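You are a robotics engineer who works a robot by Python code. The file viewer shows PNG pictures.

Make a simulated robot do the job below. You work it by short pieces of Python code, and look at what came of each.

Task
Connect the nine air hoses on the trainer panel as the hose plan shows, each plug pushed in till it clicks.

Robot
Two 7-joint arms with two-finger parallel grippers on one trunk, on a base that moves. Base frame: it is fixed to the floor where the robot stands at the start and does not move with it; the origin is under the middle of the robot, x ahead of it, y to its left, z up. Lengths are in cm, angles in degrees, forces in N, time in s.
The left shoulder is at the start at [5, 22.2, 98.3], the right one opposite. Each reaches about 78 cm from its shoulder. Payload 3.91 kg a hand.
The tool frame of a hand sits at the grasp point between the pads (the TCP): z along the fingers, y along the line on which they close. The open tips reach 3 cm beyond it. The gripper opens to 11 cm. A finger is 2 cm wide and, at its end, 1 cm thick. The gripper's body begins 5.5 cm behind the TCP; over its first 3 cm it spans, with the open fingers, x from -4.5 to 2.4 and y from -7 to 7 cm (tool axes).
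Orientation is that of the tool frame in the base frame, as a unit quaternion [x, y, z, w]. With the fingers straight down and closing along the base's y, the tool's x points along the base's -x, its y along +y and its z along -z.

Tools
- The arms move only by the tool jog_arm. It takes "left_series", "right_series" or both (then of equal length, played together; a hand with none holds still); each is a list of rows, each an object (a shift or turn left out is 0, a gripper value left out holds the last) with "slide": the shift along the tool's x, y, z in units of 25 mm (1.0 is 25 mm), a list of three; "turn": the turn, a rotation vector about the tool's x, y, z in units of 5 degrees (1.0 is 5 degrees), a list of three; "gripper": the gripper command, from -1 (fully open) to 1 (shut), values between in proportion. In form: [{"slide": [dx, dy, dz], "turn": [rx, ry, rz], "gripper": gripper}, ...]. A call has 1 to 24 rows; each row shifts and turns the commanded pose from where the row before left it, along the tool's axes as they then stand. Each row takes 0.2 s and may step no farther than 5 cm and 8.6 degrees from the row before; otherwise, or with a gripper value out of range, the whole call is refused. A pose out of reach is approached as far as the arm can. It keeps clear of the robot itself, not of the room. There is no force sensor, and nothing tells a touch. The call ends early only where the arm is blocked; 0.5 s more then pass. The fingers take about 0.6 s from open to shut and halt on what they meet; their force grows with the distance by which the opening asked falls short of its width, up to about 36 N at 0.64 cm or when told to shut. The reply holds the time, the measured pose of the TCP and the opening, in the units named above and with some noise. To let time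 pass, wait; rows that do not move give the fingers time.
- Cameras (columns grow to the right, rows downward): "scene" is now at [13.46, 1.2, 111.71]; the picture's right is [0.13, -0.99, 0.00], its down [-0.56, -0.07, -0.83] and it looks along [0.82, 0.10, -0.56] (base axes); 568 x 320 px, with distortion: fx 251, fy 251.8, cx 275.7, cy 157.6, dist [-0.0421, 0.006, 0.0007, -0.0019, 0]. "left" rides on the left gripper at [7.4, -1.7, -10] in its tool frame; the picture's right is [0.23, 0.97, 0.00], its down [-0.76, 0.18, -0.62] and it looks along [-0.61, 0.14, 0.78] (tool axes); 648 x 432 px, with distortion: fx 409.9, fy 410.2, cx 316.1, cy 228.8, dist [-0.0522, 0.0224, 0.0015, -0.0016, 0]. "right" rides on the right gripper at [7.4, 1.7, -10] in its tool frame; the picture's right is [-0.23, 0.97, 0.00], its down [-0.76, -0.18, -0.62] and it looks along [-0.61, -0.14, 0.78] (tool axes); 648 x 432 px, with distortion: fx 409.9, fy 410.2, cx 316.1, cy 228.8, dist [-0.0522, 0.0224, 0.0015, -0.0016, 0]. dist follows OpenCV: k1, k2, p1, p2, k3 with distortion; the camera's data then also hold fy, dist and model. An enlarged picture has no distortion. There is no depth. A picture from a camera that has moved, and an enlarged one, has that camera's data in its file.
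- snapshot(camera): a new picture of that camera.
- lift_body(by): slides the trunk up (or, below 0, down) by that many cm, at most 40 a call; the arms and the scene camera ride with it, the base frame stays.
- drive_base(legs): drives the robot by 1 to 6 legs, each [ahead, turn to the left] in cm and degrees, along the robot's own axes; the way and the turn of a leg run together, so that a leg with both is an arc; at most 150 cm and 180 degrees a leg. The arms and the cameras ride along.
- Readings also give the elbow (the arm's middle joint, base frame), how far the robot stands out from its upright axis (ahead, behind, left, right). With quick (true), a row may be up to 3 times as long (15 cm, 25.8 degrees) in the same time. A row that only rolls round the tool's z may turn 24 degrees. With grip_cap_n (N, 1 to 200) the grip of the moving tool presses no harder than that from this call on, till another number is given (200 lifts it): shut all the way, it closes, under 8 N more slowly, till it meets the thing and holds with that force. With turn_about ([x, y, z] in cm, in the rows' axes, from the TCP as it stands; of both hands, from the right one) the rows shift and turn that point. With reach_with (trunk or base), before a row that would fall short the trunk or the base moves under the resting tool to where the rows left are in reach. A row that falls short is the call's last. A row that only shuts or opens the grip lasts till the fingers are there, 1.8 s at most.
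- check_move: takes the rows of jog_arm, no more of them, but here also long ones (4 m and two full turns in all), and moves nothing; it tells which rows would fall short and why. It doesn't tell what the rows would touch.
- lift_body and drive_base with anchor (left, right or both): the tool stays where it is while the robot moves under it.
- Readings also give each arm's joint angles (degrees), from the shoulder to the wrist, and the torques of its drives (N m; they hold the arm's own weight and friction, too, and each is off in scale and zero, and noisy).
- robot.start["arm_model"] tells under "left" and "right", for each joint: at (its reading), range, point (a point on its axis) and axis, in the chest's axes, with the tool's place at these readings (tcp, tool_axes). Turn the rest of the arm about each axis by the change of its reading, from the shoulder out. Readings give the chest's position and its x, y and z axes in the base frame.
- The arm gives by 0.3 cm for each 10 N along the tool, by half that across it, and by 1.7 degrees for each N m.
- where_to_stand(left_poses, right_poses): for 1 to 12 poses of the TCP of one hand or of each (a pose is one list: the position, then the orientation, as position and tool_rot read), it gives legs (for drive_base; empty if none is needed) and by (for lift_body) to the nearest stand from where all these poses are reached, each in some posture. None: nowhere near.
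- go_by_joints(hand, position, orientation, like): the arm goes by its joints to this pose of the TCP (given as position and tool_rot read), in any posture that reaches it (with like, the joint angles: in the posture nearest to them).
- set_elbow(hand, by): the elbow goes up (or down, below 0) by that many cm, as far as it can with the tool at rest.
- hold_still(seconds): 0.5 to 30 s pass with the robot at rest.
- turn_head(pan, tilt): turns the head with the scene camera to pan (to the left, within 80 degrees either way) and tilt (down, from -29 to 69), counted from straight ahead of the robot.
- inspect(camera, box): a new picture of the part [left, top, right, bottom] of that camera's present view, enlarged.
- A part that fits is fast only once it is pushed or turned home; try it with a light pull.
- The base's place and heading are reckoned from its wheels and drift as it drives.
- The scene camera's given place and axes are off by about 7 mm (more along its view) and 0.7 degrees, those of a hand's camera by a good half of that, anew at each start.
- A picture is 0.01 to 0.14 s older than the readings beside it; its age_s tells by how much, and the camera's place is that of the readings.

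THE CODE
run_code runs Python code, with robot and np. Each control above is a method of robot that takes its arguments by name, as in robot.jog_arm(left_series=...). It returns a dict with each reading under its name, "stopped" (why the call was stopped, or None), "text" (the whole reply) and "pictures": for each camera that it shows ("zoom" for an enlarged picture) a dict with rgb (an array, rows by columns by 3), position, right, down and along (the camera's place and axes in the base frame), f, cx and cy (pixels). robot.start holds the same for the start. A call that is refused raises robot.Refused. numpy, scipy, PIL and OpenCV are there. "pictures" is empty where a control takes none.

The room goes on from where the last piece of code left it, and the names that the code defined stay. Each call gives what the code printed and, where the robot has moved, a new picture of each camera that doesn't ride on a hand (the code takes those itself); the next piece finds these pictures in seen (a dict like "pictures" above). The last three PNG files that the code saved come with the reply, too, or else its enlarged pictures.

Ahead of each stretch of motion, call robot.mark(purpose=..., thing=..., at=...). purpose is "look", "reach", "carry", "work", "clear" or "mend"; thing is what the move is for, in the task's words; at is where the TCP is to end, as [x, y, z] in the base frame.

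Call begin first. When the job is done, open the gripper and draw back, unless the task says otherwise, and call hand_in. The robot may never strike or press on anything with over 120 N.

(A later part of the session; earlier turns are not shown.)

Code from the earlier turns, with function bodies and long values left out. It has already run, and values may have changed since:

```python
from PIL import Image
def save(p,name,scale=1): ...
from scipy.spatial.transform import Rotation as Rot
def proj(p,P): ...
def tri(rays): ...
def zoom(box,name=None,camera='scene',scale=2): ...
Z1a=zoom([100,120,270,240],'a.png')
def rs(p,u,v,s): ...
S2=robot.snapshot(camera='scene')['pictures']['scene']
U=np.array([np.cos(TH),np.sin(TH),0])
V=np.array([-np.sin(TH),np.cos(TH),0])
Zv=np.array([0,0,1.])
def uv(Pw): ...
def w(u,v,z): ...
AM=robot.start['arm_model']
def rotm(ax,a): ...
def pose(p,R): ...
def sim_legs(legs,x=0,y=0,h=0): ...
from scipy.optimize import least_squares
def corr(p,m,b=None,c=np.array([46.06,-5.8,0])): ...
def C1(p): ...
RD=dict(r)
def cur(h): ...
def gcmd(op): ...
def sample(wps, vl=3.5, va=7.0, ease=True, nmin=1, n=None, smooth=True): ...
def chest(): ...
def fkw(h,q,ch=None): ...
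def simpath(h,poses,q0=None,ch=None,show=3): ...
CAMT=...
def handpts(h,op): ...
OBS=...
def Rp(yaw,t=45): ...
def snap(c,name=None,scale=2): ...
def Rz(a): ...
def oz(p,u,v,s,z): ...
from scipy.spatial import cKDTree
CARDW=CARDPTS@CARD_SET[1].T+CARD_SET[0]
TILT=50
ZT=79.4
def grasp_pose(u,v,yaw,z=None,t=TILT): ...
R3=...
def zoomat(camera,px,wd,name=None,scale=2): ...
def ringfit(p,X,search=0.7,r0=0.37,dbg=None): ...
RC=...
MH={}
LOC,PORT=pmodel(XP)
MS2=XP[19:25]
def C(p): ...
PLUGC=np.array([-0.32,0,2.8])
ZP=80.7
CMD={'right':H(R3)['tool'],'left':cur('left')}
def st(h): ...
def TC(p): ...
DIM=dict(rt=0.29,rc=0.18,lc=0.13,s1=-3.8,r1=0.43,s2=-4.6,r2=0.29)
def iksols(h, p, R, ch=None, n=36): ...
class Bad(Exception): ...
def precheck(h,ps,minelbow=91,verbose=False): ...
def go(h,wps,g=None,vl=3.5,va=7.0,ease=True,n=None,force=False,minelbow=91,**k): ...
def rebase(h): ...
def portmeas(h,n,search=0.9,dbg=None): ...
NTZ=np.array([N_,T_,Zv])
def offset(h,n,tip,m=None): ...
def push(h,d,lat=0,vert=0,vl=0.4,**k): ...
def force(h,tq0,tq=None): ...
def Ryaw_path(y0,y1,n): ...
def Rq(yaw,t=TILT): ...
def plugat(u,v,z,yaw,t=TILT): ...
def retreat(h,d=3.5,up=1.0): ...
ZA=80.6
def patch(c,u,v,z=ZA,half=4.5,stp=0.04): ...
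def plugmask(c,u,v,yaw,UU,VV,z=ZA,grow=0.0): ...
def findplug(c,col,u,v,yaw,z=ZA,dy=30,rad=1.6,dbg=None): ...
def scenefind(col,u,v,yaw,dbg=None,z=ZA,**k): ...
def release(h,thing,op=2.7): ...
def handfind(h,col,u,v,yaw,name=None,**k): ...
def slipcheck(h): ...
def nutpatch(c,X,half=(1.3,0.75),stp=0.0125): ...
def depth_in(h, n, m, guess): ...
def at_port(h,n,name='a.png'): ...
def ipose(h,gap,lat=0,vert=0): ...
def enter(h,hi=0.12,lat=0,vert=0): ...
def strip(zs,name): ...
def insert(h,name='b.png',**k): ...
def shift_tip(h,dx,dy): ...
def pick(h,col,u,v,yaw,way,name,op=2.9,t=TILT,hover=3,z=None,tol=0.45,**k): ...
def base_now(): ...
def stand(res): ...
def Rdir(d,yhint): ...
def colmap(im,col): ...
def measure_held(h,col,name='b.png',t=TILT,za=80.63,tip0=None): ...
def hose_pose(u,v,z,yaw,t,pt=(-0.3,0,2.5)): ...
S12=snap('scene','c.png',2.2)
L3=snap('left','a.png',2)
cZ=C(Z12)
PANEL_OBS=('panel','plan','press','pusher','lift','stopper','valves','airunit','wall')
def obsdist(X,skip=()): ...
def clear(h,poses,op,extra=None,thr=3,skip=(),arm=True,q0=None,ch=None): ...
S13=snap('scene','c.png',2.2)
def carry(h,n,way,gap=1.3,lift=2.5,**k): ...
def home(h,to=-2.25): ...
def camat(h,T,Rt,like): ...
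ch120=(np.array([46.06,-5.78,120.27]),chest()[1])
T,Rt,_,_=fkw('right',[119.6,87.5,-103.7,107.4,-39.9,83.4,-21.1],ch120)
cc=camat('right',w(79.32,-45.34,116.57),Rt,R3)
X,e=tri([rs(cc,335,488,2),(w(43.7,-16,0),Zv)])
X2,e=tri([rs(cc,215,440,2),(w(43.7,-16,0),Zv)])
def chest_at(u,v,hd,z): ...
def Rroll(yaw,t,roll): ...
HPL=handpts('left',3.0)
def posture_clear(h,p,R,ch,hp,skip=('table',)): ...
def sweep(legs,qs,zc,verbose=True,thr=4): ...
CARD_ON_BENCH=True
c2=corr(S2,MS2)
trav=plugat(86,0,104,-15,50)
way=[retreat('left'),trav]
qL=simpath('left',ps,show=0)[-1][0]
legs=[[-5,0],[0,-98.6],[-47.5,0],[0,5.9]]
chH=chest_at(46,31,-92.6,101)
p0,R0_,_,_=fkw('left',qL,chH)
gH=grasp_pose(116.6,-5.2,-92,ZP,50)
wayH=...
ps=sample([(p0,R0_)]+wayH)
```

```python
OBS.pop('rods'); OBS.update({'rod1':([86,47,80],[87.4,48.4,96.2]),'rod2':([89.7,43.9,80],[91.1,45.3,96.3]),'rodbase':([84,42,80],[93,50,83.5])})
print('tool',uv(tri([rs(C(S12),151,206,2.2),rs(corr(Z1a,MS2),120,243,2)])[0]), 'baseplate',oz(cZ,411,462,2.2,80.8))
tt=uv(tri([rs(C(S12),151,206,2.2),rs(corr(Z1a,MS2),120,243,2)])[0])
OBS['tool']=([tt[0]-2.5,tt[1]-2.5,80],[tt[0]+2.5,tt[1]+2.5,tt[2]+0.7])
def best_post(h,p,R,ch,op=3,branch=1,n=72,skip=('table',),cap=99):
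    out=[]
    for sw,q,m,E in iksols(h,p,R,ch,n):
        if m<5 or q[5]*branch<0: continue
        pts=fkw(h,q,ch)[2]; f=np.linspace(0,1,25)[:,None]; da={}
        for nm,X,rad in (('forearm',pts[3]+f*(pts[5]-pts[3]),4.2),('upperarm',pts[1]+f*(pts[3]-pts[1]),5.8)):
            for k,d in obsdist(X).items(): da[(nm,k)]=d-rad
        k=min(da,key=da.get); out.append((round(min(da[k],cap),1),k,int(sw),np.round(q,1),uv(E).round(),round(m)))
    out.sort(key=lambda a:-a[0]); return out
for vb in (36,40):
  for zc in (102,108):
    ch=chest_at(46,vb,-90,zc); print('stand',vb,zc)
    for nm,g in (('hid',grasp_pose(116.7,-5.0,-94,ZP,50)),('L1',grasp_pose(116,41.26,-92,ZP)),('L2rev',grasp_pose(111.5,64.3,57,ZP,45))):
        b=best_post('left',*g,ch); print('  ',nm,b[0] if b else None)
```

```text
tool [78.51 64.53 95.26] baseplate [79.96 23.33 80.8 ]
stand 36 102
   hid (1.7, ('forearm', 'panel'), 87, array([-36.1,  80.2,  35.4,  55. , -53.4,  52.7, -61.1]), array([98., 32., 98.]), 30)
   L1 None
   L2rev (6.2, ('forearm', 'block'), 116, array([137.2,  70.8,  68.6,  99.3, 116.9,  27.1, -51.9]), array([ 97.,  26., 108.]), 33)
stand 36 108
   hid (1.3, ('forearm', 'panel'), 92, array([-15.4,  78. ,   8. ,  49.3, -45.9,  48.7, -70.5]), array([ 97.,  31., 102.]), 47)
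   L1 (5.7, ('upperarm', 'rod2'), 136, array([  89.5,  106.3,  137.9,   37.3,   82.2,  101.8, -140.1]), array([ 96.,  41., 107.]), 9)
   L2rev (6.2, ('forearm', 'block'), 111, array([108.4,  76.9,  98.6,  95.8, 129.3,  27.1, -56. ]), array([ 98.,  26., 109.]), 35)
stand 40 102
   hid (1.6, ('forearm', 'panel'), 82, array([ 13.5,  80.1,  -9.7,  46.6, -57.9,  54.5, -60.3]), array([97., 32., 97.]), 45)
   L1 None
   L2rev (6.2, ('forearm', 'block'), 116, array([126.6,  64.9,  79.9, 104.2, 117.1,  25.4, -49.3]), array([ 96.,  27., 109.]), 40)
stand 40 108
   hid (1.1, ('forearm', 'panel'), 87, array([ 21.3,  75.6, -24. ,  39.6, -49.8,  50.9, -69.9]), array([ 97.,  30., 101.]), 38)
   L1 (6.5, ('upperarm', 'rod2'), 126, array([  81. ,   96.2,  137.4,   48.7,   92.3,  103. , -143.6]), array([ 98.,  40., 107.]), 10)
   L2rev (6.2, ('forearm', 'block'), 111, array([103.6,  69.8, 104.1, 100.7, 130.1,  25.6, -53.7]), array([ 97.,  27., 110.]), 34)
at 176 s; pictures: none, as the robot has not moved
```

```python
def iksols(h,p,R,ch=None,n=36):
    c,Rc=ch or chest(); S=Rc@np.array(AM[h]['point'][1])+c; Wr=p-19.0*R[:,2]; d=np.linalg.norm(Wr-S)
    if d>58.6: return []
    out=[]; rg=np.array(AM[h]['range']); sgn=1 if h=='left' else -1
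    a=(Wr-S)/d; l1,l2=29.83,28.88; x=(d*d+l1*l1-l2*l2)/(2*d); rad=np.sqrt(max(l1*l1-x*x,0))
    e1=-Zv-(-Zv@a)*a; e1/=np.linalg.norm(e1); e2=np.cross(a,e1)*sgn
    q4=180-np.degrees(np.arccos(np.clip((l1*l1+l2*l2-d*d)/(2*l1*l2),-1,1)))+3.845+3.97
    for sw in np.arange(0,360,360/n):
        E=S+x*a+rad*(np.cos(np.radians(sw))*e1+np.sin(np.radians(sw))*e2)
        ue=Rc.T@(E-S)/l1; uw=Rc.T@(Wr-E)/l2
        ax4=np.cross(ue,uw); ax4/=np.linalg.norm(ax4)+1e-9
        z3=-(rotm(ax4,-np.radians(3.845))@ue); R3=np.column_stack([np.cross(-ax4,z3),-ax4,z3])
        e=Rot.from_matrix(R3).as_euler('YXZ',degrees=True); q1,q2,q3=-e[0],sgn*e[1],sgn*e[2]
        cand=[(q1,q2,q3),(q1+180,180-q2,(q3+360)%360-180)]
        M=(R3@rotm([0,-1,0],np.radians(q4))).T@Rc.T@R@np.diag([-1,1,-1]); e=Rot.from_matrix(M).as_euler('ZYZ',degrees=True)
        wr=[(sgn*e[0],-e[1],sgn*e[2]),((sgn*e[0]+360)%360-180,e[1],(sgn*e[2]+360)%360-180)]
        for s3 in cand:
            for w3 in wr:
                q=np.array([*s3,q4,*w3]); q[0]=(q[0]+90)%360-90; m=np.minimum(q-rg[:,0],rg[:,1]-q).min()
                if m>-0.5: out.append((sw,q,m,E))
    return out
for vb,zc in ((40,106),(44,106)):
    ch=chest_at(46,vb,-90,zc); print('stand',vb,zc)
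    for nm,g in (('hid',grasp_pose(116.7,-5.0,-94,ZP,50)),('L1',grasp_pose(116,41.26,-92,ZP)),('L2rev',grasp_pose(111.5,64.3,57,ZP,45))):
        b=sorted(best_post('left',*g,ch,n=24),key=lambda a:a[2]); print('  ',nm)
        for a in b:
            if a[0]>-0.5: print('      ',a[0],a[1][1],a[2],a[3].round().astype(int).tolist(),a[4])
```

```text
stand 40 106
   hid
       -0.2 panel 30 [23, 58, 30, 43, -107, 71, -62] [94. 28. 93.]
       0.4 panel 45 [18, 63, 19, 43, -94, 66, -61] [95. 29. 94.]
       0.8 panel 60 [15, 68, 8, 43, -79, 60, -62] [96. 30. 96.]
       1.1 panel 75 [15, 74, -6, 43, -64, 55, -64] [97. 31. 98.]
       1.3 panel 90 [21, 79, -25, 43, -48, 51, -68] [ 97.  31. 100.]
       1.2 panel 105 [44, 83, -62, 43, -30, 47, -73] [ 98.  30. 103.]
       1.0 panel 120 [86, 83, -118, 43, -12, 45, -80] [ 98.  30. 105.]
   L1
       0.9 rod1 90 [104, 142, -104, 51, -45, 84, -98] [ 88.  56. 100.]
       2.6 rod1 105 [96, 140, -112, 51, -30, 80, -104] [ 89.  56. 103.]
       4.1 rod1 120 [88, 137, -121, 51, -16, 77, -110] [ 90.  56. 106.]
       5.5 rod1 135 [81, 133, -129, 51, -1, 76, -117] [ 91.  54. 108.]
       6.5 rod1 150 [74, 129, -137, 51, 14, 77, -123] [ 92.  52. 110.]
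   L2rev
       6.2 block 165 [43, 140, -128, 102, -124, 37, 140] [ 89.  51. 121.]
       6.2 block 180 [30, 133, -129, 102, -126, 27, 152] [ 91.  46. 122.]
       6.2 block 225 [156, 66, 69, 102, 149, 14, -91] [ 96.  31. 116.]
       6.2 block 225 [-24, 114, -111, 102, 149, 14, -91] [ 96.  31. 116.]
       6.2 block 240 [126, 69, 86, 102, 130, 22, -61] [ 97.  28. 111.]
       6.2 block 240 [-54, 111, -94, 102, 130, 22, -61] [ 97.  28. 111.]
       6.0 block 255 [96, 67, 105, 102, 124, 31, -45] [ 96.  25. 106.]
       5.5 block 270 [70, 63, 119, 102, 124, 41, -33] [ 96.  24. 101.]
       4.5 block 285 [51, 57, 126, 102, 127, 50, -24] [94. 24. 96.]
       2.9 block 300 [35, 50, 129, 102, 131, 60, -15] [92. 26. 91.]
       0.5 table 315 [22, 43, 128, 102, 136, 68, -6] [90. 28. 86.]
stand 44 106
   hid
       -0.2 panel 30 [42, 59, 12, 28, -106, 67, -67] [94. 28. 96.]
       0.1 panel 45 [41, 62, -2, 28, -91, 63, -66] [95. 28. 97.]
       0.4 panel 60 [42, 66, -18, 28, -77, 60, -67] [95. 29. 98.]
       0.6 panel 75 [46, 69, -36, 28, -61, 56, -68] [96. 29. 99.]
       0.6 panel 90 [54, 72, -58, 28, -45, 53, -71] [ 96.  29. 100.]
       0.6 panel 105 [65, 73, -83, 28, -28, 51, -75] [ 96.  29. 102.]
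       0.4 panel 120 [77, 72, -109, 28, -11, 50, -79] [ 96.  29. 103.]
       0.1 panel 135 [86, 70, -132, 28, 7, 50, -84] [ 96.  28. 104.]
   L1
       0.2 rod1 60 [-58, 37, 91, 59, -72, 90, -86] [88. 58. 94.]
       2.4 tool 90 [104, 141, -104, 59, -45, 78, -94] [ 88.  60. 100.]
       4.4 rod1 105 [95, 139, -112, 59, -30, 73, -100] [ 89.  60. 104.]
       5.6 rod1 120 [86, 136, -119, 59, -15, 70, -107] [ 90.  59. 107.]
       6.6 rod1 135 [77, 132, -126, 59, 0, 69, -115] [ 91.  58. 109.]
       7.4 rod1 150 [68, 128, -132, 59, 16, 70, -122] [ 93.  55. 111.]
       7.8 wall 165 [59, 122, -138, 59, 32, 74, -130] [ 94.  53. 112.]
       6.6 rod2 225 [7, 99, -141, 59, 86, 98, -144] [ 98.  41. 109.]
       5.5 rod2 240 [131, 85, 81, 59, 99, 106, -144] [ 98.  39. 107.]
       5.5 rod2 240 [-49, 95, -99, 59, 99, 106, -144] [ 98.  39. 107.]
   L2rev
       6.3 block 165 [38, 138, -122, 106, -122, 41, 143] [ 90.  53. 122.]
       6.3 block 180 [24, 132, -121, 106, -122, 30, 154] [ 92.  47. 122.]
       6.2 block 210 [-12, 121, -110, 106, -152, 12, -156] [ 95.  37. 120.]
       6.2 block 225 [144, 62, 81, 106, 156, 12, -94] [ 95.  32. 116.]
       6.2 block 225 [-36, 118, -99, 106, 156, 12, -94] [ 95.  32. 116.]
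       6.2 block 240 [119, 62, 94, 106, 129, 19, -57] [ 95.  28. 112.]
       6.2 block 240 [-61, 118, -86, 106, 129, 19, -57] [ 95.  28. 112.]
       5.8 rod2 255 [95, 60, 106, 106, 122, 29, -40] [ 95.  26. 107.]
       4.9 rod2 270 [74, 56, 115, 106, 122, 40, -28] [ 94.  25. 101.]
       4.1 rod2 285 [56, 50, 120, 106, 124, 50, -19] [92. 25. 95.]
       3.1 rod2 300 [41, 44, 122, 106, 128, 60, -10] [90. 26. 90.]
at 176 s; pictures: none, as the robot has not moved
```

```python
for vb,zc in ((35,102),(38,102)):
    ch=chest_at(45.3,vb,-75,zc); print('stand',vb,zc)
    for nm,g in (('hid',grasp_pose(116.7,-5.0,-94,ZP,50)),('L1',grasp_pose(116,41.26,-92,ZP)),('L2rev',grasp_pose(111.5,64.3,57,ZP,30)),('L2vert',grasp_pose(111.5,64.3,-123,ZP,0))):
        b=sorted(best_post('left',*g,ch,n=24),key=lambda a:a[2]); print('  ',nm)
        for a in b:
            if a[0]>0.5 and a[3][2]<60: print('      ',a[0],a[1][1],a[2],a[3].round().astype(int).tolist(),a[4])
```

```text
stand 35 102
   hid
       1.0 panel 60 [50, 62, -28, 43, -80, 63, -58] [96. 31. 94.]
       1.3 panel 75 [58, 67, -49, 43, -65, 57, -60] [97. 31. 96.]
       1.4 panel 90 [71, 69, -74, 43, -49, 53, -63] [97. 31. 98.]
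       1.4 panel 105 [86, 69, -103, 43, -32, 49, -69] [ 97.  31. 101.]
       1.1 panel 120 [99, 67, -129, 43, -13, 47, -76] [ 97.  30. 103.]
   L1
       1.3 rod1 105 [90, 126, -107, 56, -29, 80, -99] [ 88.  58. 101.]
       2.5 rod1 120 [78, 123, -110, 56, -15, 77, -106] [ 89.  57. 104.]
       3.7 rod1 135 [66, 121, -114, 56, 0, 76, -113] [ 90.  55. 107.]
       4.7 rod1 150 [54, 118, -116, 56, 15, 77, -121] [ 92.  53. 109.]
       5.3 rod1 165 [40, 115, -117, 56, 30, 80, -127] [ 93.  50. 110.]
       5.9 rod1 180 [24, 112, -116, 56, 44, 84, -133] [ 94.  48. 110.]
       5.8 rod2 195 [6, 109, -112, 56, 57, 90, -138] [ 95.  45. 110.]
       5.3 rod2 210 [-16, 107, -105, 56, 70, 96, -141] [ 96.  42. 109.]
       4.7 rod2 225 [-40, 106, -95, 56, 83, 103, -142] [ 97.  40. 107.]
   L2rev
       7.6 post 150 [41, 141, -106, 95, -86, 40, 93] [ 84.  55. 118.]
       7.6 post 165 [27, 138, -107, 95, -73, 28, 89] [ 86.  51. 120.]
       7.6 post 180 [13, 135, -108, 95, -51, 18, 76] [ 88.  46. 121.]
       7.6 post 195 [-2, 132, -107, 95, -6, 13, 39] [ 91.  42. 120.]
       7.6 post 210 [-19, 129, -105, 95, 45, 17, -3] [ 93.  37. 118.]
       7.6 post 225 [-36, 126, -101, 95, 70, 26, -19] [ 95.  34. 115.]
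       7.6 post 240 [-55, 125, -96, 95, 84, 38, -24] [ 96.  31. 111.]
   L2vert
       0.6 tool 90 [89, 140, -89, 65, -90, 90, -123] [ 83.  62. 102.]
       4.1 tool 105 [79, 140, -95, 65, -77, 82, -124] [ 83.  62. 106.]
       7.5 tool 120 [69, 138, -101, 65, -64, 75, -127] [ 83.  60. 109.]
       7.6 post 135 [58, 136, -107, 65, -50, 68, -132] [ 85.  59. 112.]
       7.6 post 150 [48, 134, -112, 65, -34, 62, -138] [ 86.  56. 114.]
       7.6 post 165 [37, 130, -117, 65, -18, 59, -146] [ 88.  53. 116.]
       7.6 post 180 [26, 127, -121, 65, 0, 58, -156] [ 90.  50. 116.]
       7.6 post 195 [14, 122, -124, 65, 18, 59, -166] [ 92.  47. 116.]
stand 38 102
   hid
       0.7 panel 60 [62, 57, -38, 33, -79, 62, -61] [96. 30. 95.]
       0.9 panel 75 [68, 60, -58, 33, -63, 58, -63] [96. 30. 97.]
       1.0 panel 90 [76, 62, -79, 33, -47, 54, -66] [96. 31. 98.]
       1.0 panel 105 [84, 62, -101, 33, -30, 52, -70] [ 97.  30. 100.]
       0.8 panel 120 [92, 60, -123, 33, -13, 50, -75] [ 96.  30. 102.]
   L1
       0.9 tool 90 [101, 127, -103, 61, -44, 80, -90] [88. 61. 98.]
       2.8 rod1 105 [89, 125, -106, 61, -29, 75, -96] [ 89.  61. 102.]
       3.7 rod1 120 [76, 123, -108, 61, -14, 72, -104] [ 90.  59. 105.]
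       4.5 rod1 135 [62, 120, -110, 61, 1, 71, -112] [ 91.  58. 108.]
       5.2 rod1 150 [48, 118, -110, 61, 16, 72, -120] [ 92.  55. 110.]
       5.7 rod1 165 [32, 115, -109, 61, 31, 76, -127] [ 93.  52. 111.]
       6.0 rod1 180 [15, 113, -106, 61, 46, 80, -133] [ 94.  49. 111.]
       6.1 rod1 195 [-4, 111, -101, 61, 59, 86, -138] [ 96.  46. 111.]
       5.6 rod2 210 [-26, 110, -94, 61, 72, 94, -141] [ 97.  43. 110.]
       4.7 rod2 225 [-47, 110, -87, 61, 84, 101, -143] [ 97.  40. 108.]
   L2rev
       7.2 post 150 [38, 141, -102, 99, -88, 41, 99] [ 84.  57. 119.]
       7.2 post 165 [23, 138, -102, 99, -77, 30, 96] [ 86.  53. 121.]
       7.2 post 180 [8, 136, -102, 99, -57, 19, 85] [ 89.  48. 122.]
       7.2 post 195 [-7, 134, -101, 99, -13, 12, 50] [ 91.  43. 121.]
       7.2 post 210 [-24, 132, -99, 99, 43, 16, 2] [ 93.  38. 119.]
       7.2 post 225 [-40, 130, -96, 99, 70, 25, -16] [ 94.  34. 116.]
       7.2 post 240 [-58, 129, -92, 99, 84, 36, -22] [ 95.  31. 111.]
   L2vert
       3.9 tool 105 [78, 140, -94, 71, -78, 82, -118] [ 83.  65. 106.]
       7.1 tool 120 [67, 139, -99, 71, -65, 73, -121] [ 83.  63. 110.]
       7.2 post 135 [56, 137, -104, 71, -51, 66, -126] [ 85.  61. 113.]
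       7.2 post 150 [44, 134, -108, 71, -35, 60, -133] [ 86.  58. 116.]
       7.2 post 165 [32, 132, -112, 71, -18, 56, -142] [ 88.  55. 117.]
       7.2 post 180 [20, 128, -115, 71, 0, 54, -153] [ 90.  52. 118.]
       7.2 post 195 [7, 124, -117, 71, 18, 56, -164] [ 92.  48. 117.]
at 176 s; pictures: none, as the robot has not moved
```

```python
trav=plugat(87,-3,104,-12,50)
release('left','black hose plug in V2')
go('left',[retreat('left'),trav],g=gcmd(3.0)); st('left')
legs=[[-5,0],[0,-97.2],[-51.3,0]]
print(sweep(legs,{'left':RD['left_joint angles'],'right':RD['right_joint angles']},102))
ZTOP=zoom([60,60,520,320],'b.png'); Zref=[snap('scene')]
```

```text
left cmd [ 85.1   -2.6  106.04] dev [-0.09  0.03 -0.01] [-0.08 -0.2  -0.04] op 3.03 q [ 122.   52.  -90.  133. -105.   78.   74.] tq [8.25, -1.01, 3.62, -2.44, -0.87, -0.18, -0.05] t 179.1
end [45.14 35.41] -96.80000000000175
{}
at 179 s; pictures: scene, b.png
```

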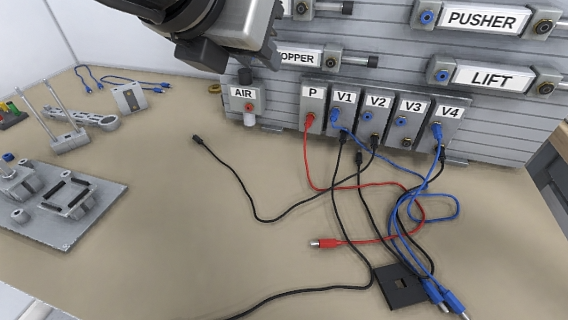

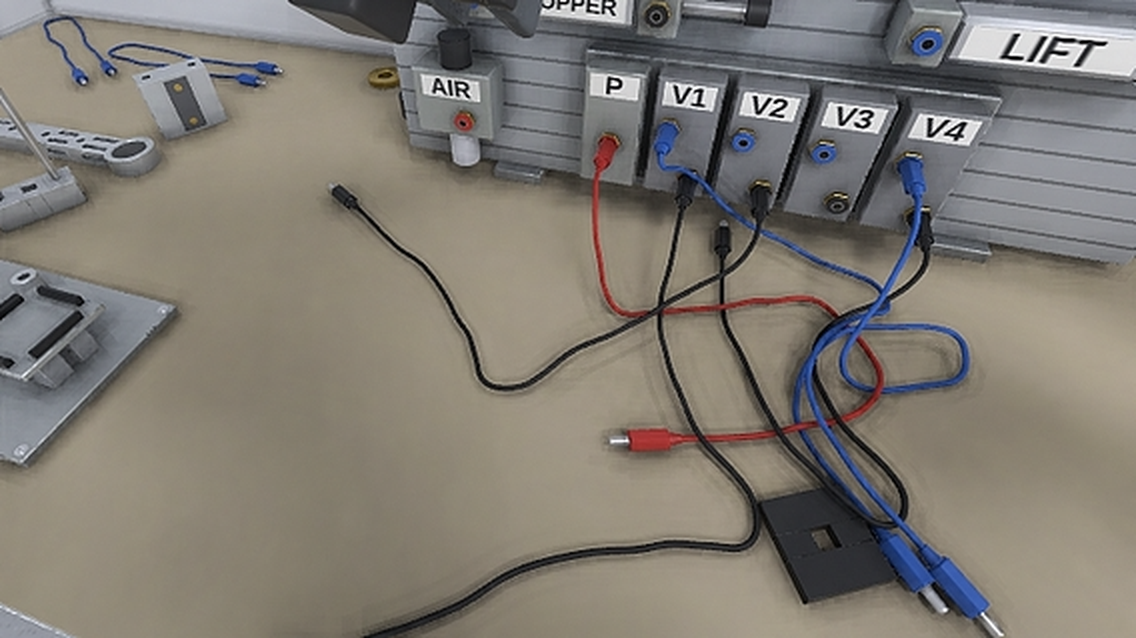

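```python
ODO=[np.eye(3),np.zeros(3)]; RAW=dict(RD)
def upd(r):
    for k,v in r.items():
        if k not in('pictures','text'): RAW[k]=v
    Rc,tc=ODO
    for k,v in RAW.items():
        if k.endswith('_position') or k.endswith('_elbow') or k=='chest position': RD[k]=Rc@np.array(v,float)+tc
        elif k.endswith('_tool_rot'): RD[k]=Rot.from_matrix(Rc@Rot.from_quat(v).as_matrix()).as_quat()
        elif k=='chest axes': RD[k]=np.array(v)@Rc.T
        elif k=='robot x, y, heading':
            p=Rc@np.array([v[0],v[1],0])+tc; RD[k]=[p[0],p[1],v[2]+np.degrees(np.arctan2(Rc[1,0],Rc[0,0]))]
        else: RD[k]=v
    return r
def fixpic(p):
    q=dict(p); Rc,tc=ODO; q['position']=Rc@np.array(p['position'])+tc
    for k in('right','down','along'): q[k]=Rc@np.array(p[k])
    return q
def snap(c,name=None,scale=2):
    p=fixpic(robot.snapshot(camera=c)['pictures'][c])
    if c!='scene': p['tcp']=cur(c); p['hand']=c
    if name: save(p,name,scale)
    return p
def zoom(box,name=None,camera='scene',scale=2):
    z=fixpic(robot.inspect(camera=camera, box=list(box))['pictures']['zoom'])
    if name: save(z,name,scale)
    return z
def toodo(p): return ODO[0].T@(np.array(p,float)-ODO[1])
def mark(purpose,thing,p): robot.mark(purpose=purpose,thing=thing,at=[round(float(x),2) for x in toodo(p)])
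def where(): x,y,h=base_now(); print('base',uv([x,y,0])[:2],'heading %.1f'%(h-12.5),'chest z %.1f'%RD['chest position'][2],RD['stands out'])
mark('reach','stand for the far hoses',fkw('left',RD['left_joint angles'],chest_at(45.1,35.4,-96.8,102))[0])
upd(robot.lift_body(by=-2.4))
r=upd(robot.drive_base(legs=legs)); print(r['stopped']); where()
upd(robot.turn_head(pan=72,tilt=35))
S14=snap('scene','a.png',2.4)
```

```text
stopped in leg 3: the robot was blocked (the scanner: something stands in the base's way); the commanded pose is now the measured one
base [43.38 11.56] heading -98.4 chest z 102.1 [44.7, 29.3, 50.1, 58.3]
at 193 s; pictures: scene, a.png
```

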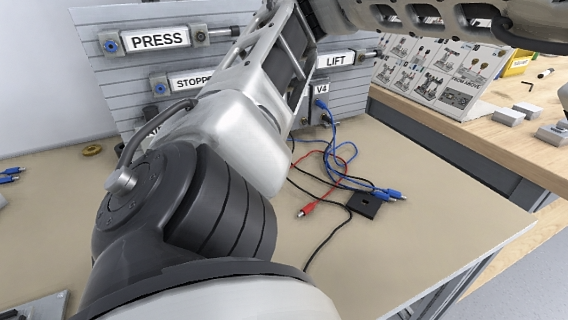

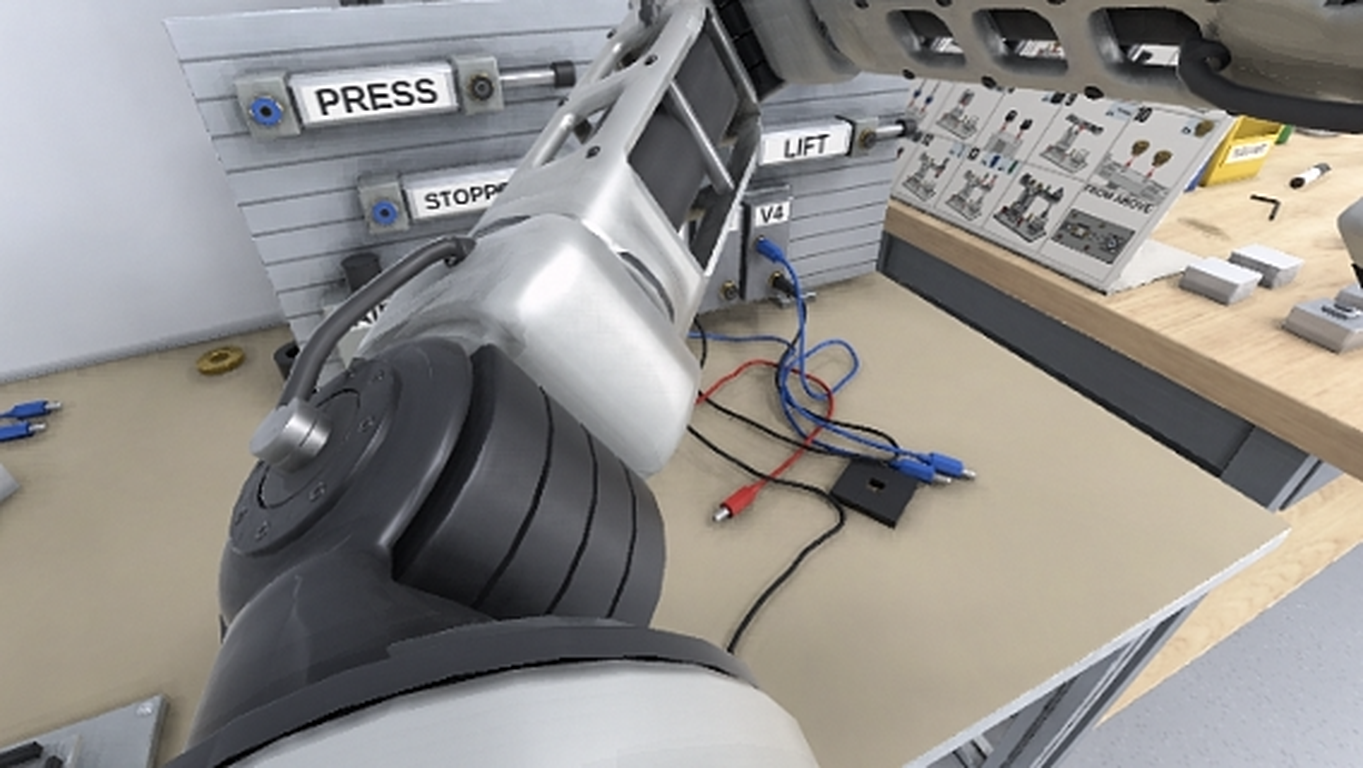

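```python
def localize(names,search=2.5,apply=True,hand=None,show_=False):
    ob=[]; dbg=[]
    for n in names:
        c=C(snap('scene')); px=proj(c,PORT[n]); z=C(zoomat('scene',px,94)); f=ringfit(z,PORT[n],search=search,r0=0.385,dbg=dbg)
        print(n,NTZ@(f['X']-PORT[n]),'r %.3f rms %.3f n %d'%(f['r'],f['rms'],f['n']))
        if f['rms']<0.008 and f['n']>60: ob.append((n,z,f))
    if show_: Image.fromarray(np.hstack(dbg)).save('b.png')
    x,y,h=base_now(); c0=np.array([x,y,0])
    def f(p):
        o=[p[0]/3,p[1]/3,p[2]/2,p[3]/0.12]
        for n,z,ff in ob:
            q=dict(z); Rb=Rz(p[2]); q['position']=Rb@(z['position']-c0)+c0+[p[0],p[1],p[3]]
            for k in('right','down','along'): q[k]=Rb@z[k]
            o+=list((proj(q,PORT[n])-ff['px'])/1.5); o.append((ff['r']*np.linalg.norm(PORT[n]-q['position'])/ff['dist']-0.386)/0.0025)
        return np.array(o)
    s=least_squares(f,np.zeros(4)); p=s.x; print('fix uv',uv([p[0],p[1],0])[:2],'turn %.2f dz %.2f'%(p[2],p[3]),'rms %.2f'%np.sqrt(np.mean(s.fun**2)),'sd',np.sqrt(np.diag(np.linalg.inv(s.jac.T@s.jac))))
    if apply and len(ob)>=3:
        Rb=Rz(p[2]); ODO[1]=Rb@(ODO[1]-c0)+c0+[p[0],p[1],0]; ODO[0]=Rb@ODO[0]; upd({}); where()
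    return p
c=C(S14)
for n in ('press_b','press_k','stop_b','lift_k','v3k'): print(n,proj(c,PORT[n])*2.4)
p=localize(['press_b','press_k','stop_b','lift_k','v3k'],show_=True)
```

```text
press_b [248.33 117.07]
press_k [468.8   92.23]
stop_b [370.95 218.77]
lift_k [862.22 142.45]
v3k [723.74 295.45]
press_b [-0.   -1.12  0.22] r 0.383 rms 0.004 n 90
press_k [-0.   -1.01  0.19] r 0.385 rms 0.004 n 90
stop_b [ 0.   -1.06  0.26] r 0.384 rms 0.004 n 90
lift_k [ 0.   -1.1   0.11] r 0.389 rms 0.004 n 90
v3k [ 0.   -0.89  0.07] r 0.387 rms 0.003 n 90
fix uv [-0.49  0.38] turn 0.66 dz -0.12 rms 0.69 sd [0.1  0.21 0.18 0.03]
base [42.89 11.95] heading -97.7 chest z 102.1 [44.7, 29.3, 50.1, 58.3]
at 193 s; pictures: none, as the robot has not moved
```

```python
def poseodo(p,R): return pose(toodo(p),ODO[0].T@R)
for uu in (112,116,118,120,122,124):
  for vv in (20,41):
    res=robot.where_to_stand(left_poses=[poseodo(*grasp_pose(uu,vv,-90,ZP))]); print(uu,vv,stand(res),res['text'].replace('\n',' '))
mark('look','gap between trunk and table',cur('left')[0])
upd(robot.turn_head(pan=50,tilt=69)); S15=snap('scene','a.png',2.2); Lx=snap('left','b.png',1.6); Rx=snap('right','c.png',1.6)
```

```text
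112 20 (array([43.9, 19.4]), np.float64(-97.7), -10.0) legs: [[-7.5, 0.0]] by: -10.0
112 41 (array([41.5, 57.5]), np.float64(-82.7), 0.0) legs: [[0.0, 9.5], [-45.62, 0.0], [0.0, 5.5]] by: 0.0
116 20 (array([39.5, 42.7]), np.float64(-82.7), 0.0) legs: [[0.0, 14.0], [-30.92, 0.0], [0.0, 1.0]] by: 0.0
116 41 (array([41.5, 57.5]), np.float64(-82.7), 0.0) legs: [[0.0, 9.5], [-45.62, 0.0], [0.0, 5.5]] by: 0.0
118 20 None legs: None by: None
118 41 (array([41.5, 57.5]), np.float64(-82.7), 0.0) legs: [[0.0, 9.5], [-45.62, 0.0], [0.0, 5.5]] by: 0.0
120 20 None legs: None by: None
120 41 None legs: None by: None
122 20 None legs: None by: None
122 41 None legs: None by: None
124 20 None legs: None by: None
124 41 None legs: None by: None
at 194 s; pictures: scene, a.png, b.png, c.png
```

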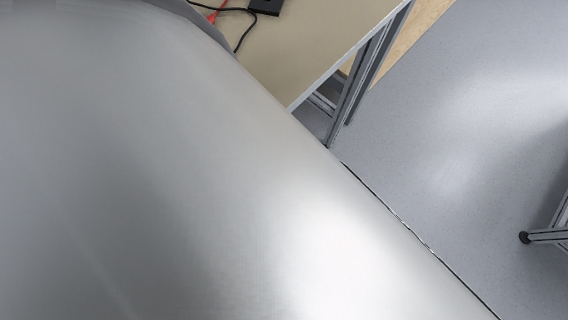

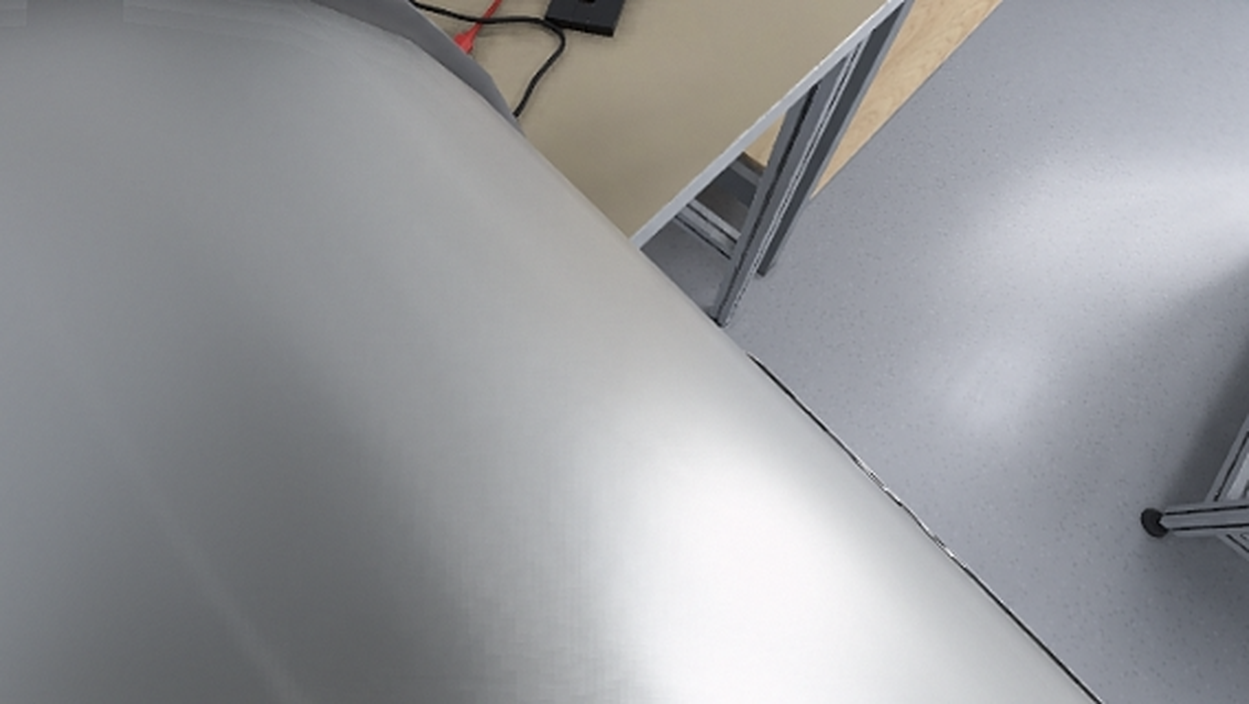

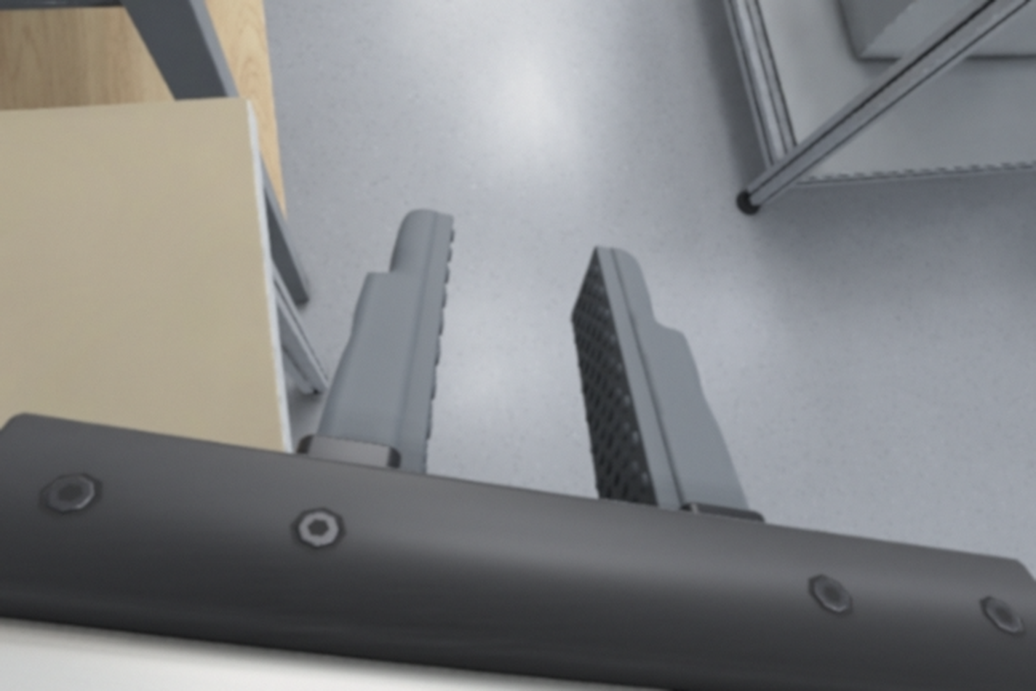

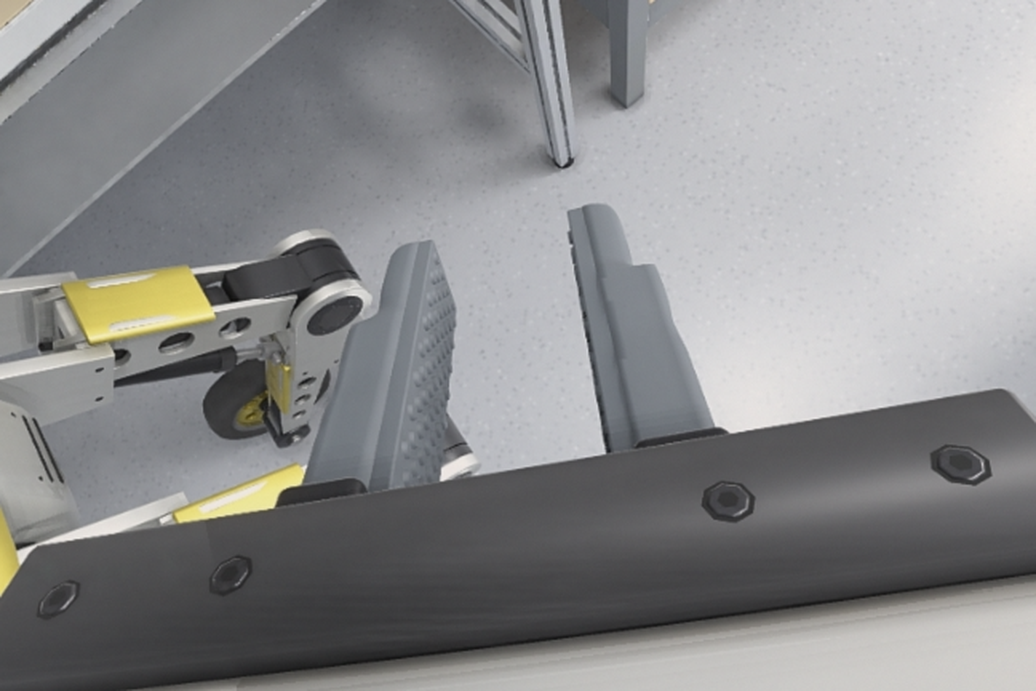

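```python
import inspect as _i
names=[n for n,v in list(globals().items()) if callable(v) and getattr(v,'__module__',None) in (None,'__main__','builtins') and not n.startswith('_')]
names=[n for n,v in list(globals().items()) if _i.isfunction(v)]
p=snap('scene','s.png',2)
```

```text
save (p, name, scale=1)
cam (p)
ray (p, u, v)
proj (p, P)
tri (rays)
onz (p, u, v, z)
zoom (box, name=None, camera='scene', scale=2)
rz (z, u, v)
rs (p, u, v, s)
projN (p, PP)
uv (Pw)
w (u, v, z)
ortho (ps, z, ur, vr, s=6, name='a.png', step=10)
rotm (ax, a)
fk (h, q, full=False)
Rplug (yaw, t, top=True)
pose (p, R)
standof (res)
sim_legs (legs, x=0, y=0, h=0)
least_squares (fun, x0, jac='2-point', bounds=(-inf, inf), method='trf', ftol=1e-08, xtol=1e-08, gtol=1e-08, x_scale=None, loss='linear', f_scale=1.0, diff_step=None, tr_solver=None, tr_options=None, jac_sparsity=None, max_nfev=None, verbose=0, args=(), kwargs=None, callback=None, workers=None)
two_arcs (cur, goal, sign=1)
corr (p, m, b=None, c=array([46.06, -5.8 ,  0.  ]))
C (p)
C1 (p)
upd (r)
cur (h)
gcmd (op)
sample (wps, vl=3.5, va=7.0, ease=True, nmin=1, n=None, smooth=True)
torows (start, poses, g=None)
chk (h, wps, start=None, **k)
chest ()
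fkw (h, q, ch=None)
ik (h, p, R, q0, ch=None, it=60, wq=None)
simpath (h, poses, q0=None, ch=None, show=3)
boxpts (lo, hi, step=1.0)
handpts (h, op)
touv (X)
sdbox (Q, lo, hi)
pan_coords (X)
clear (h, poses, op, extra=None, thr=3, skip=(), arm=True, q0=None, ch=None)
Rp (yaw, t=45)
jog (**k)
status (h)
err (h, p, R)
snap (c, name=None, scale=2)
ramp (a, b, n, k=None)
plane_of (r1, r2)
hit (rr, pl)
move (h, wps, g=None, vl=3.5, va=7.0, ease=True, n=None, start=None, **k)
grip (h, g, **k)
Rz (a)
segd (X, a, b)
foreclear (ps)
oz (p, u, v, s, z)
grasp_pose (u, v, yaw, z=None, t=50)
armclear (h, poses, cloud, q0=None, ch=None, op=3)
zoomat (camera, px, wd, name=None, scale=2)
map_coordinates (input, coordinates, output=None, order=3, mode='constant', cval=0.0, prefilter=True)
gaussian_filter (input, sigma, order=0, output=None, mode='reflect', cval=0.0, truncate=4.0, *, radius=None, axes=None)
white (p)
ringfit (p, X, search=0.7, r0=0.37, dbg=None)
toolcam (p)
orth (M)
intool (p, h, m)
pmodel (x)
play (h, poses, g=None, **k)
go (h, wps, g=None, vl=3.5, va=7.0, ease=True, n=None, force=False, minelbow=91, **k)
st (h)
mark (purpose, thing, p)
gray (p)
TC (p)
axis_of (pitch, yaw=0, t=50)
plug_edges (c, tip, a, D={'rt': 0.2985, 'rc': 0.2, 'lc': 0.068, 's1': -3.8, 'r1': 0.47, 's2': -4.6, 'r2': 0.33}, rear=True)
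edge_search (c, X, n, rng)
draw_plug (c, tip, a, im, s, col=(0, 255, 0))
show (c, s=1.5)
tozp (c, u, v, s, z)
plugfit (cs, tip0, pitch0=0, yaw0=0, rngs=(0.25, 0.12, 0.05, 0.03), sd_depth=0.15, sd_pitch=3, t=50, verbose=True)
port_pose (n, gap, tip, pitch=0, yaw=0, off=array([0., 0., 0.]))
iksols (h, p, R, ch=None, n=36)
tab (h, p, R, ch, sws=(70, 100, 130))
precheck (h, ps, minelbow=91, verbose=False)
rebase (h)
portmeas (h, n, search=0.9, dbg=None)
offset (h, n, tip, m=None)
push (h, d, lat=0, vert=0, vl=0.4, **k)
force (h, tq0, tq=None)
Ryaw_path (y0, y1, n)
Rq (yaw, t=50)
plugat (u, v, z, yaw, t=50)
retreat (h, d=3.5, up=1.0)
patch (c, u, v, z=80.6, half=4.5, stp=0.04)
colmap (im, col)
plugmask (c, u, v, yaw, UU, VV, z=80.6, grow=0.0)
findplug (c, col, u, v, yaw, z=80.6, dy=30, rad=1.6, dbg=None)
scenefind (col, u, v, yaw, dbg=None, z=80.6, **k)
release (h, thing, op=2.7)
handfind (h, col, u, v, yaw, name=None, **k)
measure_held (h, col, name='b.png', t=50, za=80.63, tip0=None)
slipcheck (h)
nutpatch (c, X, half=(1.3, 0.75), stp=0.0125)
depth_in (h, n, m, guess)
at_port (h, n, name='a.png')
ipose (h, gap, lat=0, vert=0)
enter (h, hi=0.12, lat=0, vert=0)
home (h, to=-2.25)
strip (zs, name)
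insert (h, name='b.png', **k)
shift_tip (h, dx, dy)
pick (h, col, u, v, yaw, way, name, op=2.9, t=50, hover=3, z=None, tol=0.45, **k)
carry (h, n, way, gap=1.3, lift=2.5, **k)
base_now ()
stand (res)
Rdir (d, yhint)
_old_colmap (im, col)
hose_pose (u, v, z, yaw, t, pt=(-0.3, 0, 2.5))
obsdist (X, skip=())
camat (h, T, Rt, like)
chest_at (u, v, hd, z)
Rroll (yaw, t, roll)
posture_clear (h, p, R, ch, hp, skip=('table',))
sweep (legs, qs, zc, verbose=True, thr=4)
best_post (h, p, R, ch, op=3, branch=1, n=72, skip=('table',), cap=99)
fixpic (p)
toodo (p)
where ()
localize (names, search=2.5, apply=True, hand=None, show_=False)
poseodo (p, R)
at 194 s; pictures: s.png
```

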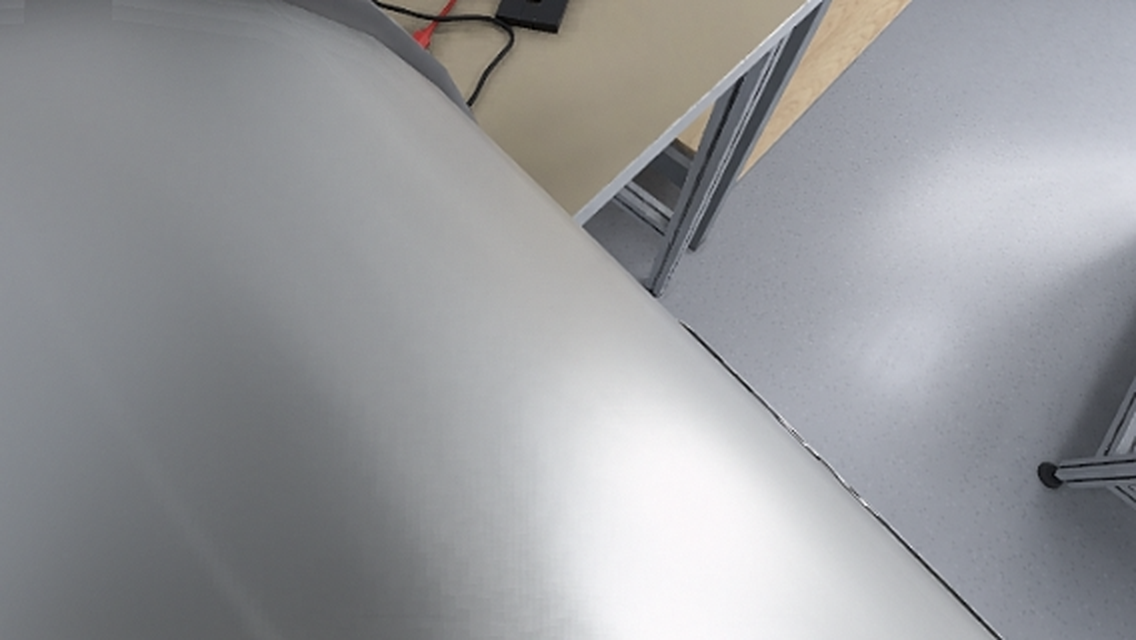

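```python
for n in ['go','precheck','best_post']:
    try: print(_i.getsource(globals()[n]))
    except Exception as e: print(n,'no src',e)
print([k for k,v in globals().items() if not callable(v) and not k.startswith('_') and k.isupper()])
print(OBS)
print(ODO)
print(where())
```

```text
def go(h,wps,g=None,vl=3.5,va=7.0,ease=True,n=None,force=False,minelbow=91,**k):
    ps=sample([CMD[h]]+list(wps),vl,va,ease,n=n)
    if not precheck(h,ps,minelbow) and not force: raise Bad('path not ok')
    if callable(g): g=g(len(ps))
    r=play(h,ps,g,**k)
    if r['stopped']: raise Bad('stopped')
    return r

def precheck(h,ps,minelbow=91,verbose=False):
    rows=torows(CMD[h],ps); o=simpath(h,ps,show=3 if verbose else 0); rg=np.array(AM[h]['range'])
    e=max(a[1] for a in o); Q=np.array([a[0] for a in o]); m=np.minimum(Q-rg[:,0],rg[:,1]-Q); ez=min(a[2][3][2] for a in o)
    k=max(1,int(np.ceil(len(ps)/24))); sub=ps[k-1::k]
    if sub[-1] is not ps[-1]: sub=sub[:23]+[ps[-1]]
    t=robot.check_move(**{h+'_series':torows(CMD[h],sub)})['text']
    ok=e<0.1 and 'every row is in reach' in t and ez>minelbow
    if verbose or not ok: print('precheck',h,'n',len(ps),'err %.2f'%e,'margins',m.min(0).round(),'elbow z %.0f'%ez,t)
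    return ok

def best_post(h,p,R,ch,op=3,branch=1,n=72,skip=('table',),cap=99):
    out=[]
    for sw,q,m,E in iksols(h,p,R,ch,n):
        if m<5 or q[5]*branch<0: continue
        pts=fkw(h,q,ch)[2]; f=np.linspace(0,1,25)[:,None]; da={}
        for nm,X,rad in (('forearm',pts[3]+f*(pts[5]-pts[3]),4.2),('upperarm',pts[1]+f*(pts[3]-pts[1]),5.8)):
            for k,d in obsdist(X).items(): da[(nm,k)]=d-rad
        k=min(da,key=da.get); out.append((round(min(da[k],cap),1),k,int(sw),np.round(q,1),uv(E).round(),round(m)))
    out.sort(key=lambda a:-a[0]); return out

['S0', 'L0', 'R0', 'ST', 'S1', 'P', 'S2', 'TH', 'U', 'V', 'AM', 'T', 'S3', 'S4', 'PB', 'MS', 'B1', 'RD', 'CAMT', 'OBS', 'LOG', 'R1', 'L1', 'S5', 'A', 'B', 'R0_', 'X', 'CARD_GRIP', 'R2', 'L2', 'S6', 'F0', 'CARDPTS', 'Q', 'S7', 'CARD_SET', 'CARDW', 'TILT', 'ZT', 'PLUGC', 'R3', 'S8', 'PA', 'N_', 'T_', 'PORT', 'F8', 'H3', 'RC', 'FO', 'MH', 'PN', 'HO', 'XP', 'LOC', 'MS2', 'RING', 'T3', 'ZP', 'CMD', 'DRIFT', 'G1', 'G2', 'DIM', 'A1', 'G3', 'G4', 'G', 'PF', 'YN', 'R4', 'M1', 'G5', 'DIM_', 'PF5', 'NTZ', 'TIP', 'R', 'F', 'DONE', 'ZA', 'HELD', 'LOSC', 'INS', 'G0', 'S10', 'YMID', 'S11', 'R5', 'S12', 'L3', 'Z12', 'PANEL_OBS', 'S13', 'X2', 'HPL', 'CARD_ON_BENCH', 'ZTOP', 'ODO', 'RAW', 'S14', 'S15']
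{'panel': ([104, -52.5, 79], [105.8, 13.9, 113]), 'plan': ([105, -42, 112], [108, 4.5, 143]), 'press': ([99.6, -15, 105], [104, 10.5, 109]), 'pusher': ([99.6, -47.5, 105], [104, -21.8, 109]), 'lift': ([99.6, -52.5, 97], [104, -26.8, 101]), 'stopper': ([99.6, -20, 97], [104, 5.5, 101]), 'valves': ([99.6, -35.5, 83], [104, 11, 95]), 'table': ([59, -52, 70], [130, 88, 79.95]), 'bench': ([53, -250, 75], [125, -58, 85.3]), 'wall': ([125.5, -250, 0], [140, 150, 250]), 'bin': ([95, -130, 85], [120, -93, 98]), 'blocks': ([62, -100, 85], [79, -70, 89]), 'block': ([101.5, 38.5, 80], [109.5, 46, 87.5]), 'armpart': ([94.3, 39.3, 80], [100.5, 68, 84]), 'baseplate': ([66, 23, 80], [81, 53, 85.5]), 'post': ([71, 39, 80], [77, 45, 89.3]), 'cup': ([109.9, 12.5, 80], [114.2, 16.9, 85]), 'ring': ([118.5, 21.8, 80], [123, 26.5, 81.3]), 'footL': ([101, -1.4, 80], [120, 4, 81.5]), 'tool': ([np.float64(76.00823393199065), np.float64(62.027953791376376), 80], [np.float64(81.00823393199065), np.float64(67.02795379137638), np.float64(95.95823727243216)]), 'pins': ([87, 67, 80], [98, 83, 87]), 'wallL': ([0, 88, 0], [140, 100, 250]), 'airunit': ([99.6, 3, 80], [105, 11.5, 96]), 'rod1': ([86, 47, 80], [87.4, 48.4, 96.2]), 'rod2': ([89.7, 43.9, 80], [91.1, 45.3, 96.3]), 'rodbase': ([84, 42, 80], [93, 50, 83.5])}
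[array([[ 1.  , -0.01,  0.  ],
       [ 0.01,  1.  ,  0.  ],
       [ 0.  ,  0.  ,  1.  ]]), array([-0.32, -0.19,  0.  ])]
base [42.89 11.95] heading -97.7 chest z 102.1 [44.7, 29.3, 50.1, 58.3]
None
at 194 s; pictures: none, as the robot has not moved
```

```python
print(PLUGC,DIM,TILT,ZT,ZA,ZP)
for h in ['left','right']:
    print(h,AM[h]['range']); print(np.round(RD[h+'_joint angles']))
print(RD.keys())
print(upd(robot.hold_still.__doc__ and {}) if False else '')
print(PANEL_OBS)
```

```text
[-0.32  0.    2.8 ] {'rt': 0.2985, 'rc': 0.2, 'lc': 0.068, 's1': -3.8, 'r1': 0.47, 's2': -4.6, 'r2': 0.33} 50 79.4 80.6 80.7
left [[-66.0, 170.0], [-23.0, 147.0], [-147.0, 147.0], [2.0, 144.0], [-164.0, 164.0], [-115.0, 115.0], [-172.0, 172.0]]
[ 122.   51.  -90.  133. -106.   78.   74.]
right [[-66.0, 170.0], [-23.0, 147.0], [-147.0, 147.0], [2.0, 144.0], [-164.0, 164.0], [-115.0, 115.0], [-172.0, 172.0]]
[ 94.  99. -74. 136. -53.  59. -30.]
dict_keys(['stopped', 'text', 'clock', 'left_position', 'left_tool_rot', 'left_opening', 'left_joint angles', 'left_joint torques', 'left_elbow', 'right_position', 'right_tool_rot', 'right_opening', 'right_joint angles', 'right_joint torques', 'right_elbow', 'trunk travel left (down, up)', 'robot x, y, heading', 'stands out', 'chest position', 'chest axes', 'head pan, tilt', 'pictures', "left joints allow a turn about the tool's z of", "right joints allow a turn about the tool's z of", 'right hand out of reach, approached as far as the arm can', 'stopped in leg 3'])

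('panel', 'plan', 'press', 'pusher', 'lift', 'stopper', 'valves', 'airunit', 'wall')
at 194 s; pictures: none, as the robot has not moved
```

```python
print(RD['stopped in leg 3'])
for k in ['S8','S10','S11','S12','S13','S14','S15','Z12','L3','R5']:
    v=globals()[k]
    try: print(k,uv(v['position']).round(1),v['rgb'].shape,np.round(v['along'],2))
    except Exception as e: print(k,type(v),e)
save(S13,'a.png',2); save(S14,'b.png',2); save(L3,'c.png',1.6)
```

```text
the robot was blocked (the scanner: something stands in the base's way); the commanded pose is now the measured one
S8 [ 56.6 -17.1 132.4] (320, 568, 3) [ 0.74  0.03 -0.67]
S10 [ 55.1 -15.6 114.4] (320, 568, 3) [ 0.52  0.12 -0.85]
S11 [ 55.1 -15.6 114.3] (320, 568, 3) [ 0.52  0.12 -0.85]
S12 [ 55.7 -10.6 117.1] (320, 568, 3) [ 0.57  0.57 -0.59]
S13 [ 56.4 -13.2 116.5] (320, 568, 3) [ 0.66  0.35 -0.67]
S14 [ 50.9   3.7 115.3] (320, 568, 3) [ 0.79 -0.2  -0.57]
S15 [ 46.    3.9 110.6] (320, 568, 3) [ 0.3  -0.21 -0.93]
Z12 [ 55.7 -10.6 117.1] (319, 568, 3) [ 0.57  0.57 -0.59]
L3 [ 93.7  40.4 125.3] (432, 648, 3) [ 0.12 -0.15 -0.98]
R5 [ 87.3 -24.8 104.6] (432, 648, 3) [-0.12  0.08 -0.99]
at 194 s; pictures: a.png, b.png, c.png
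```

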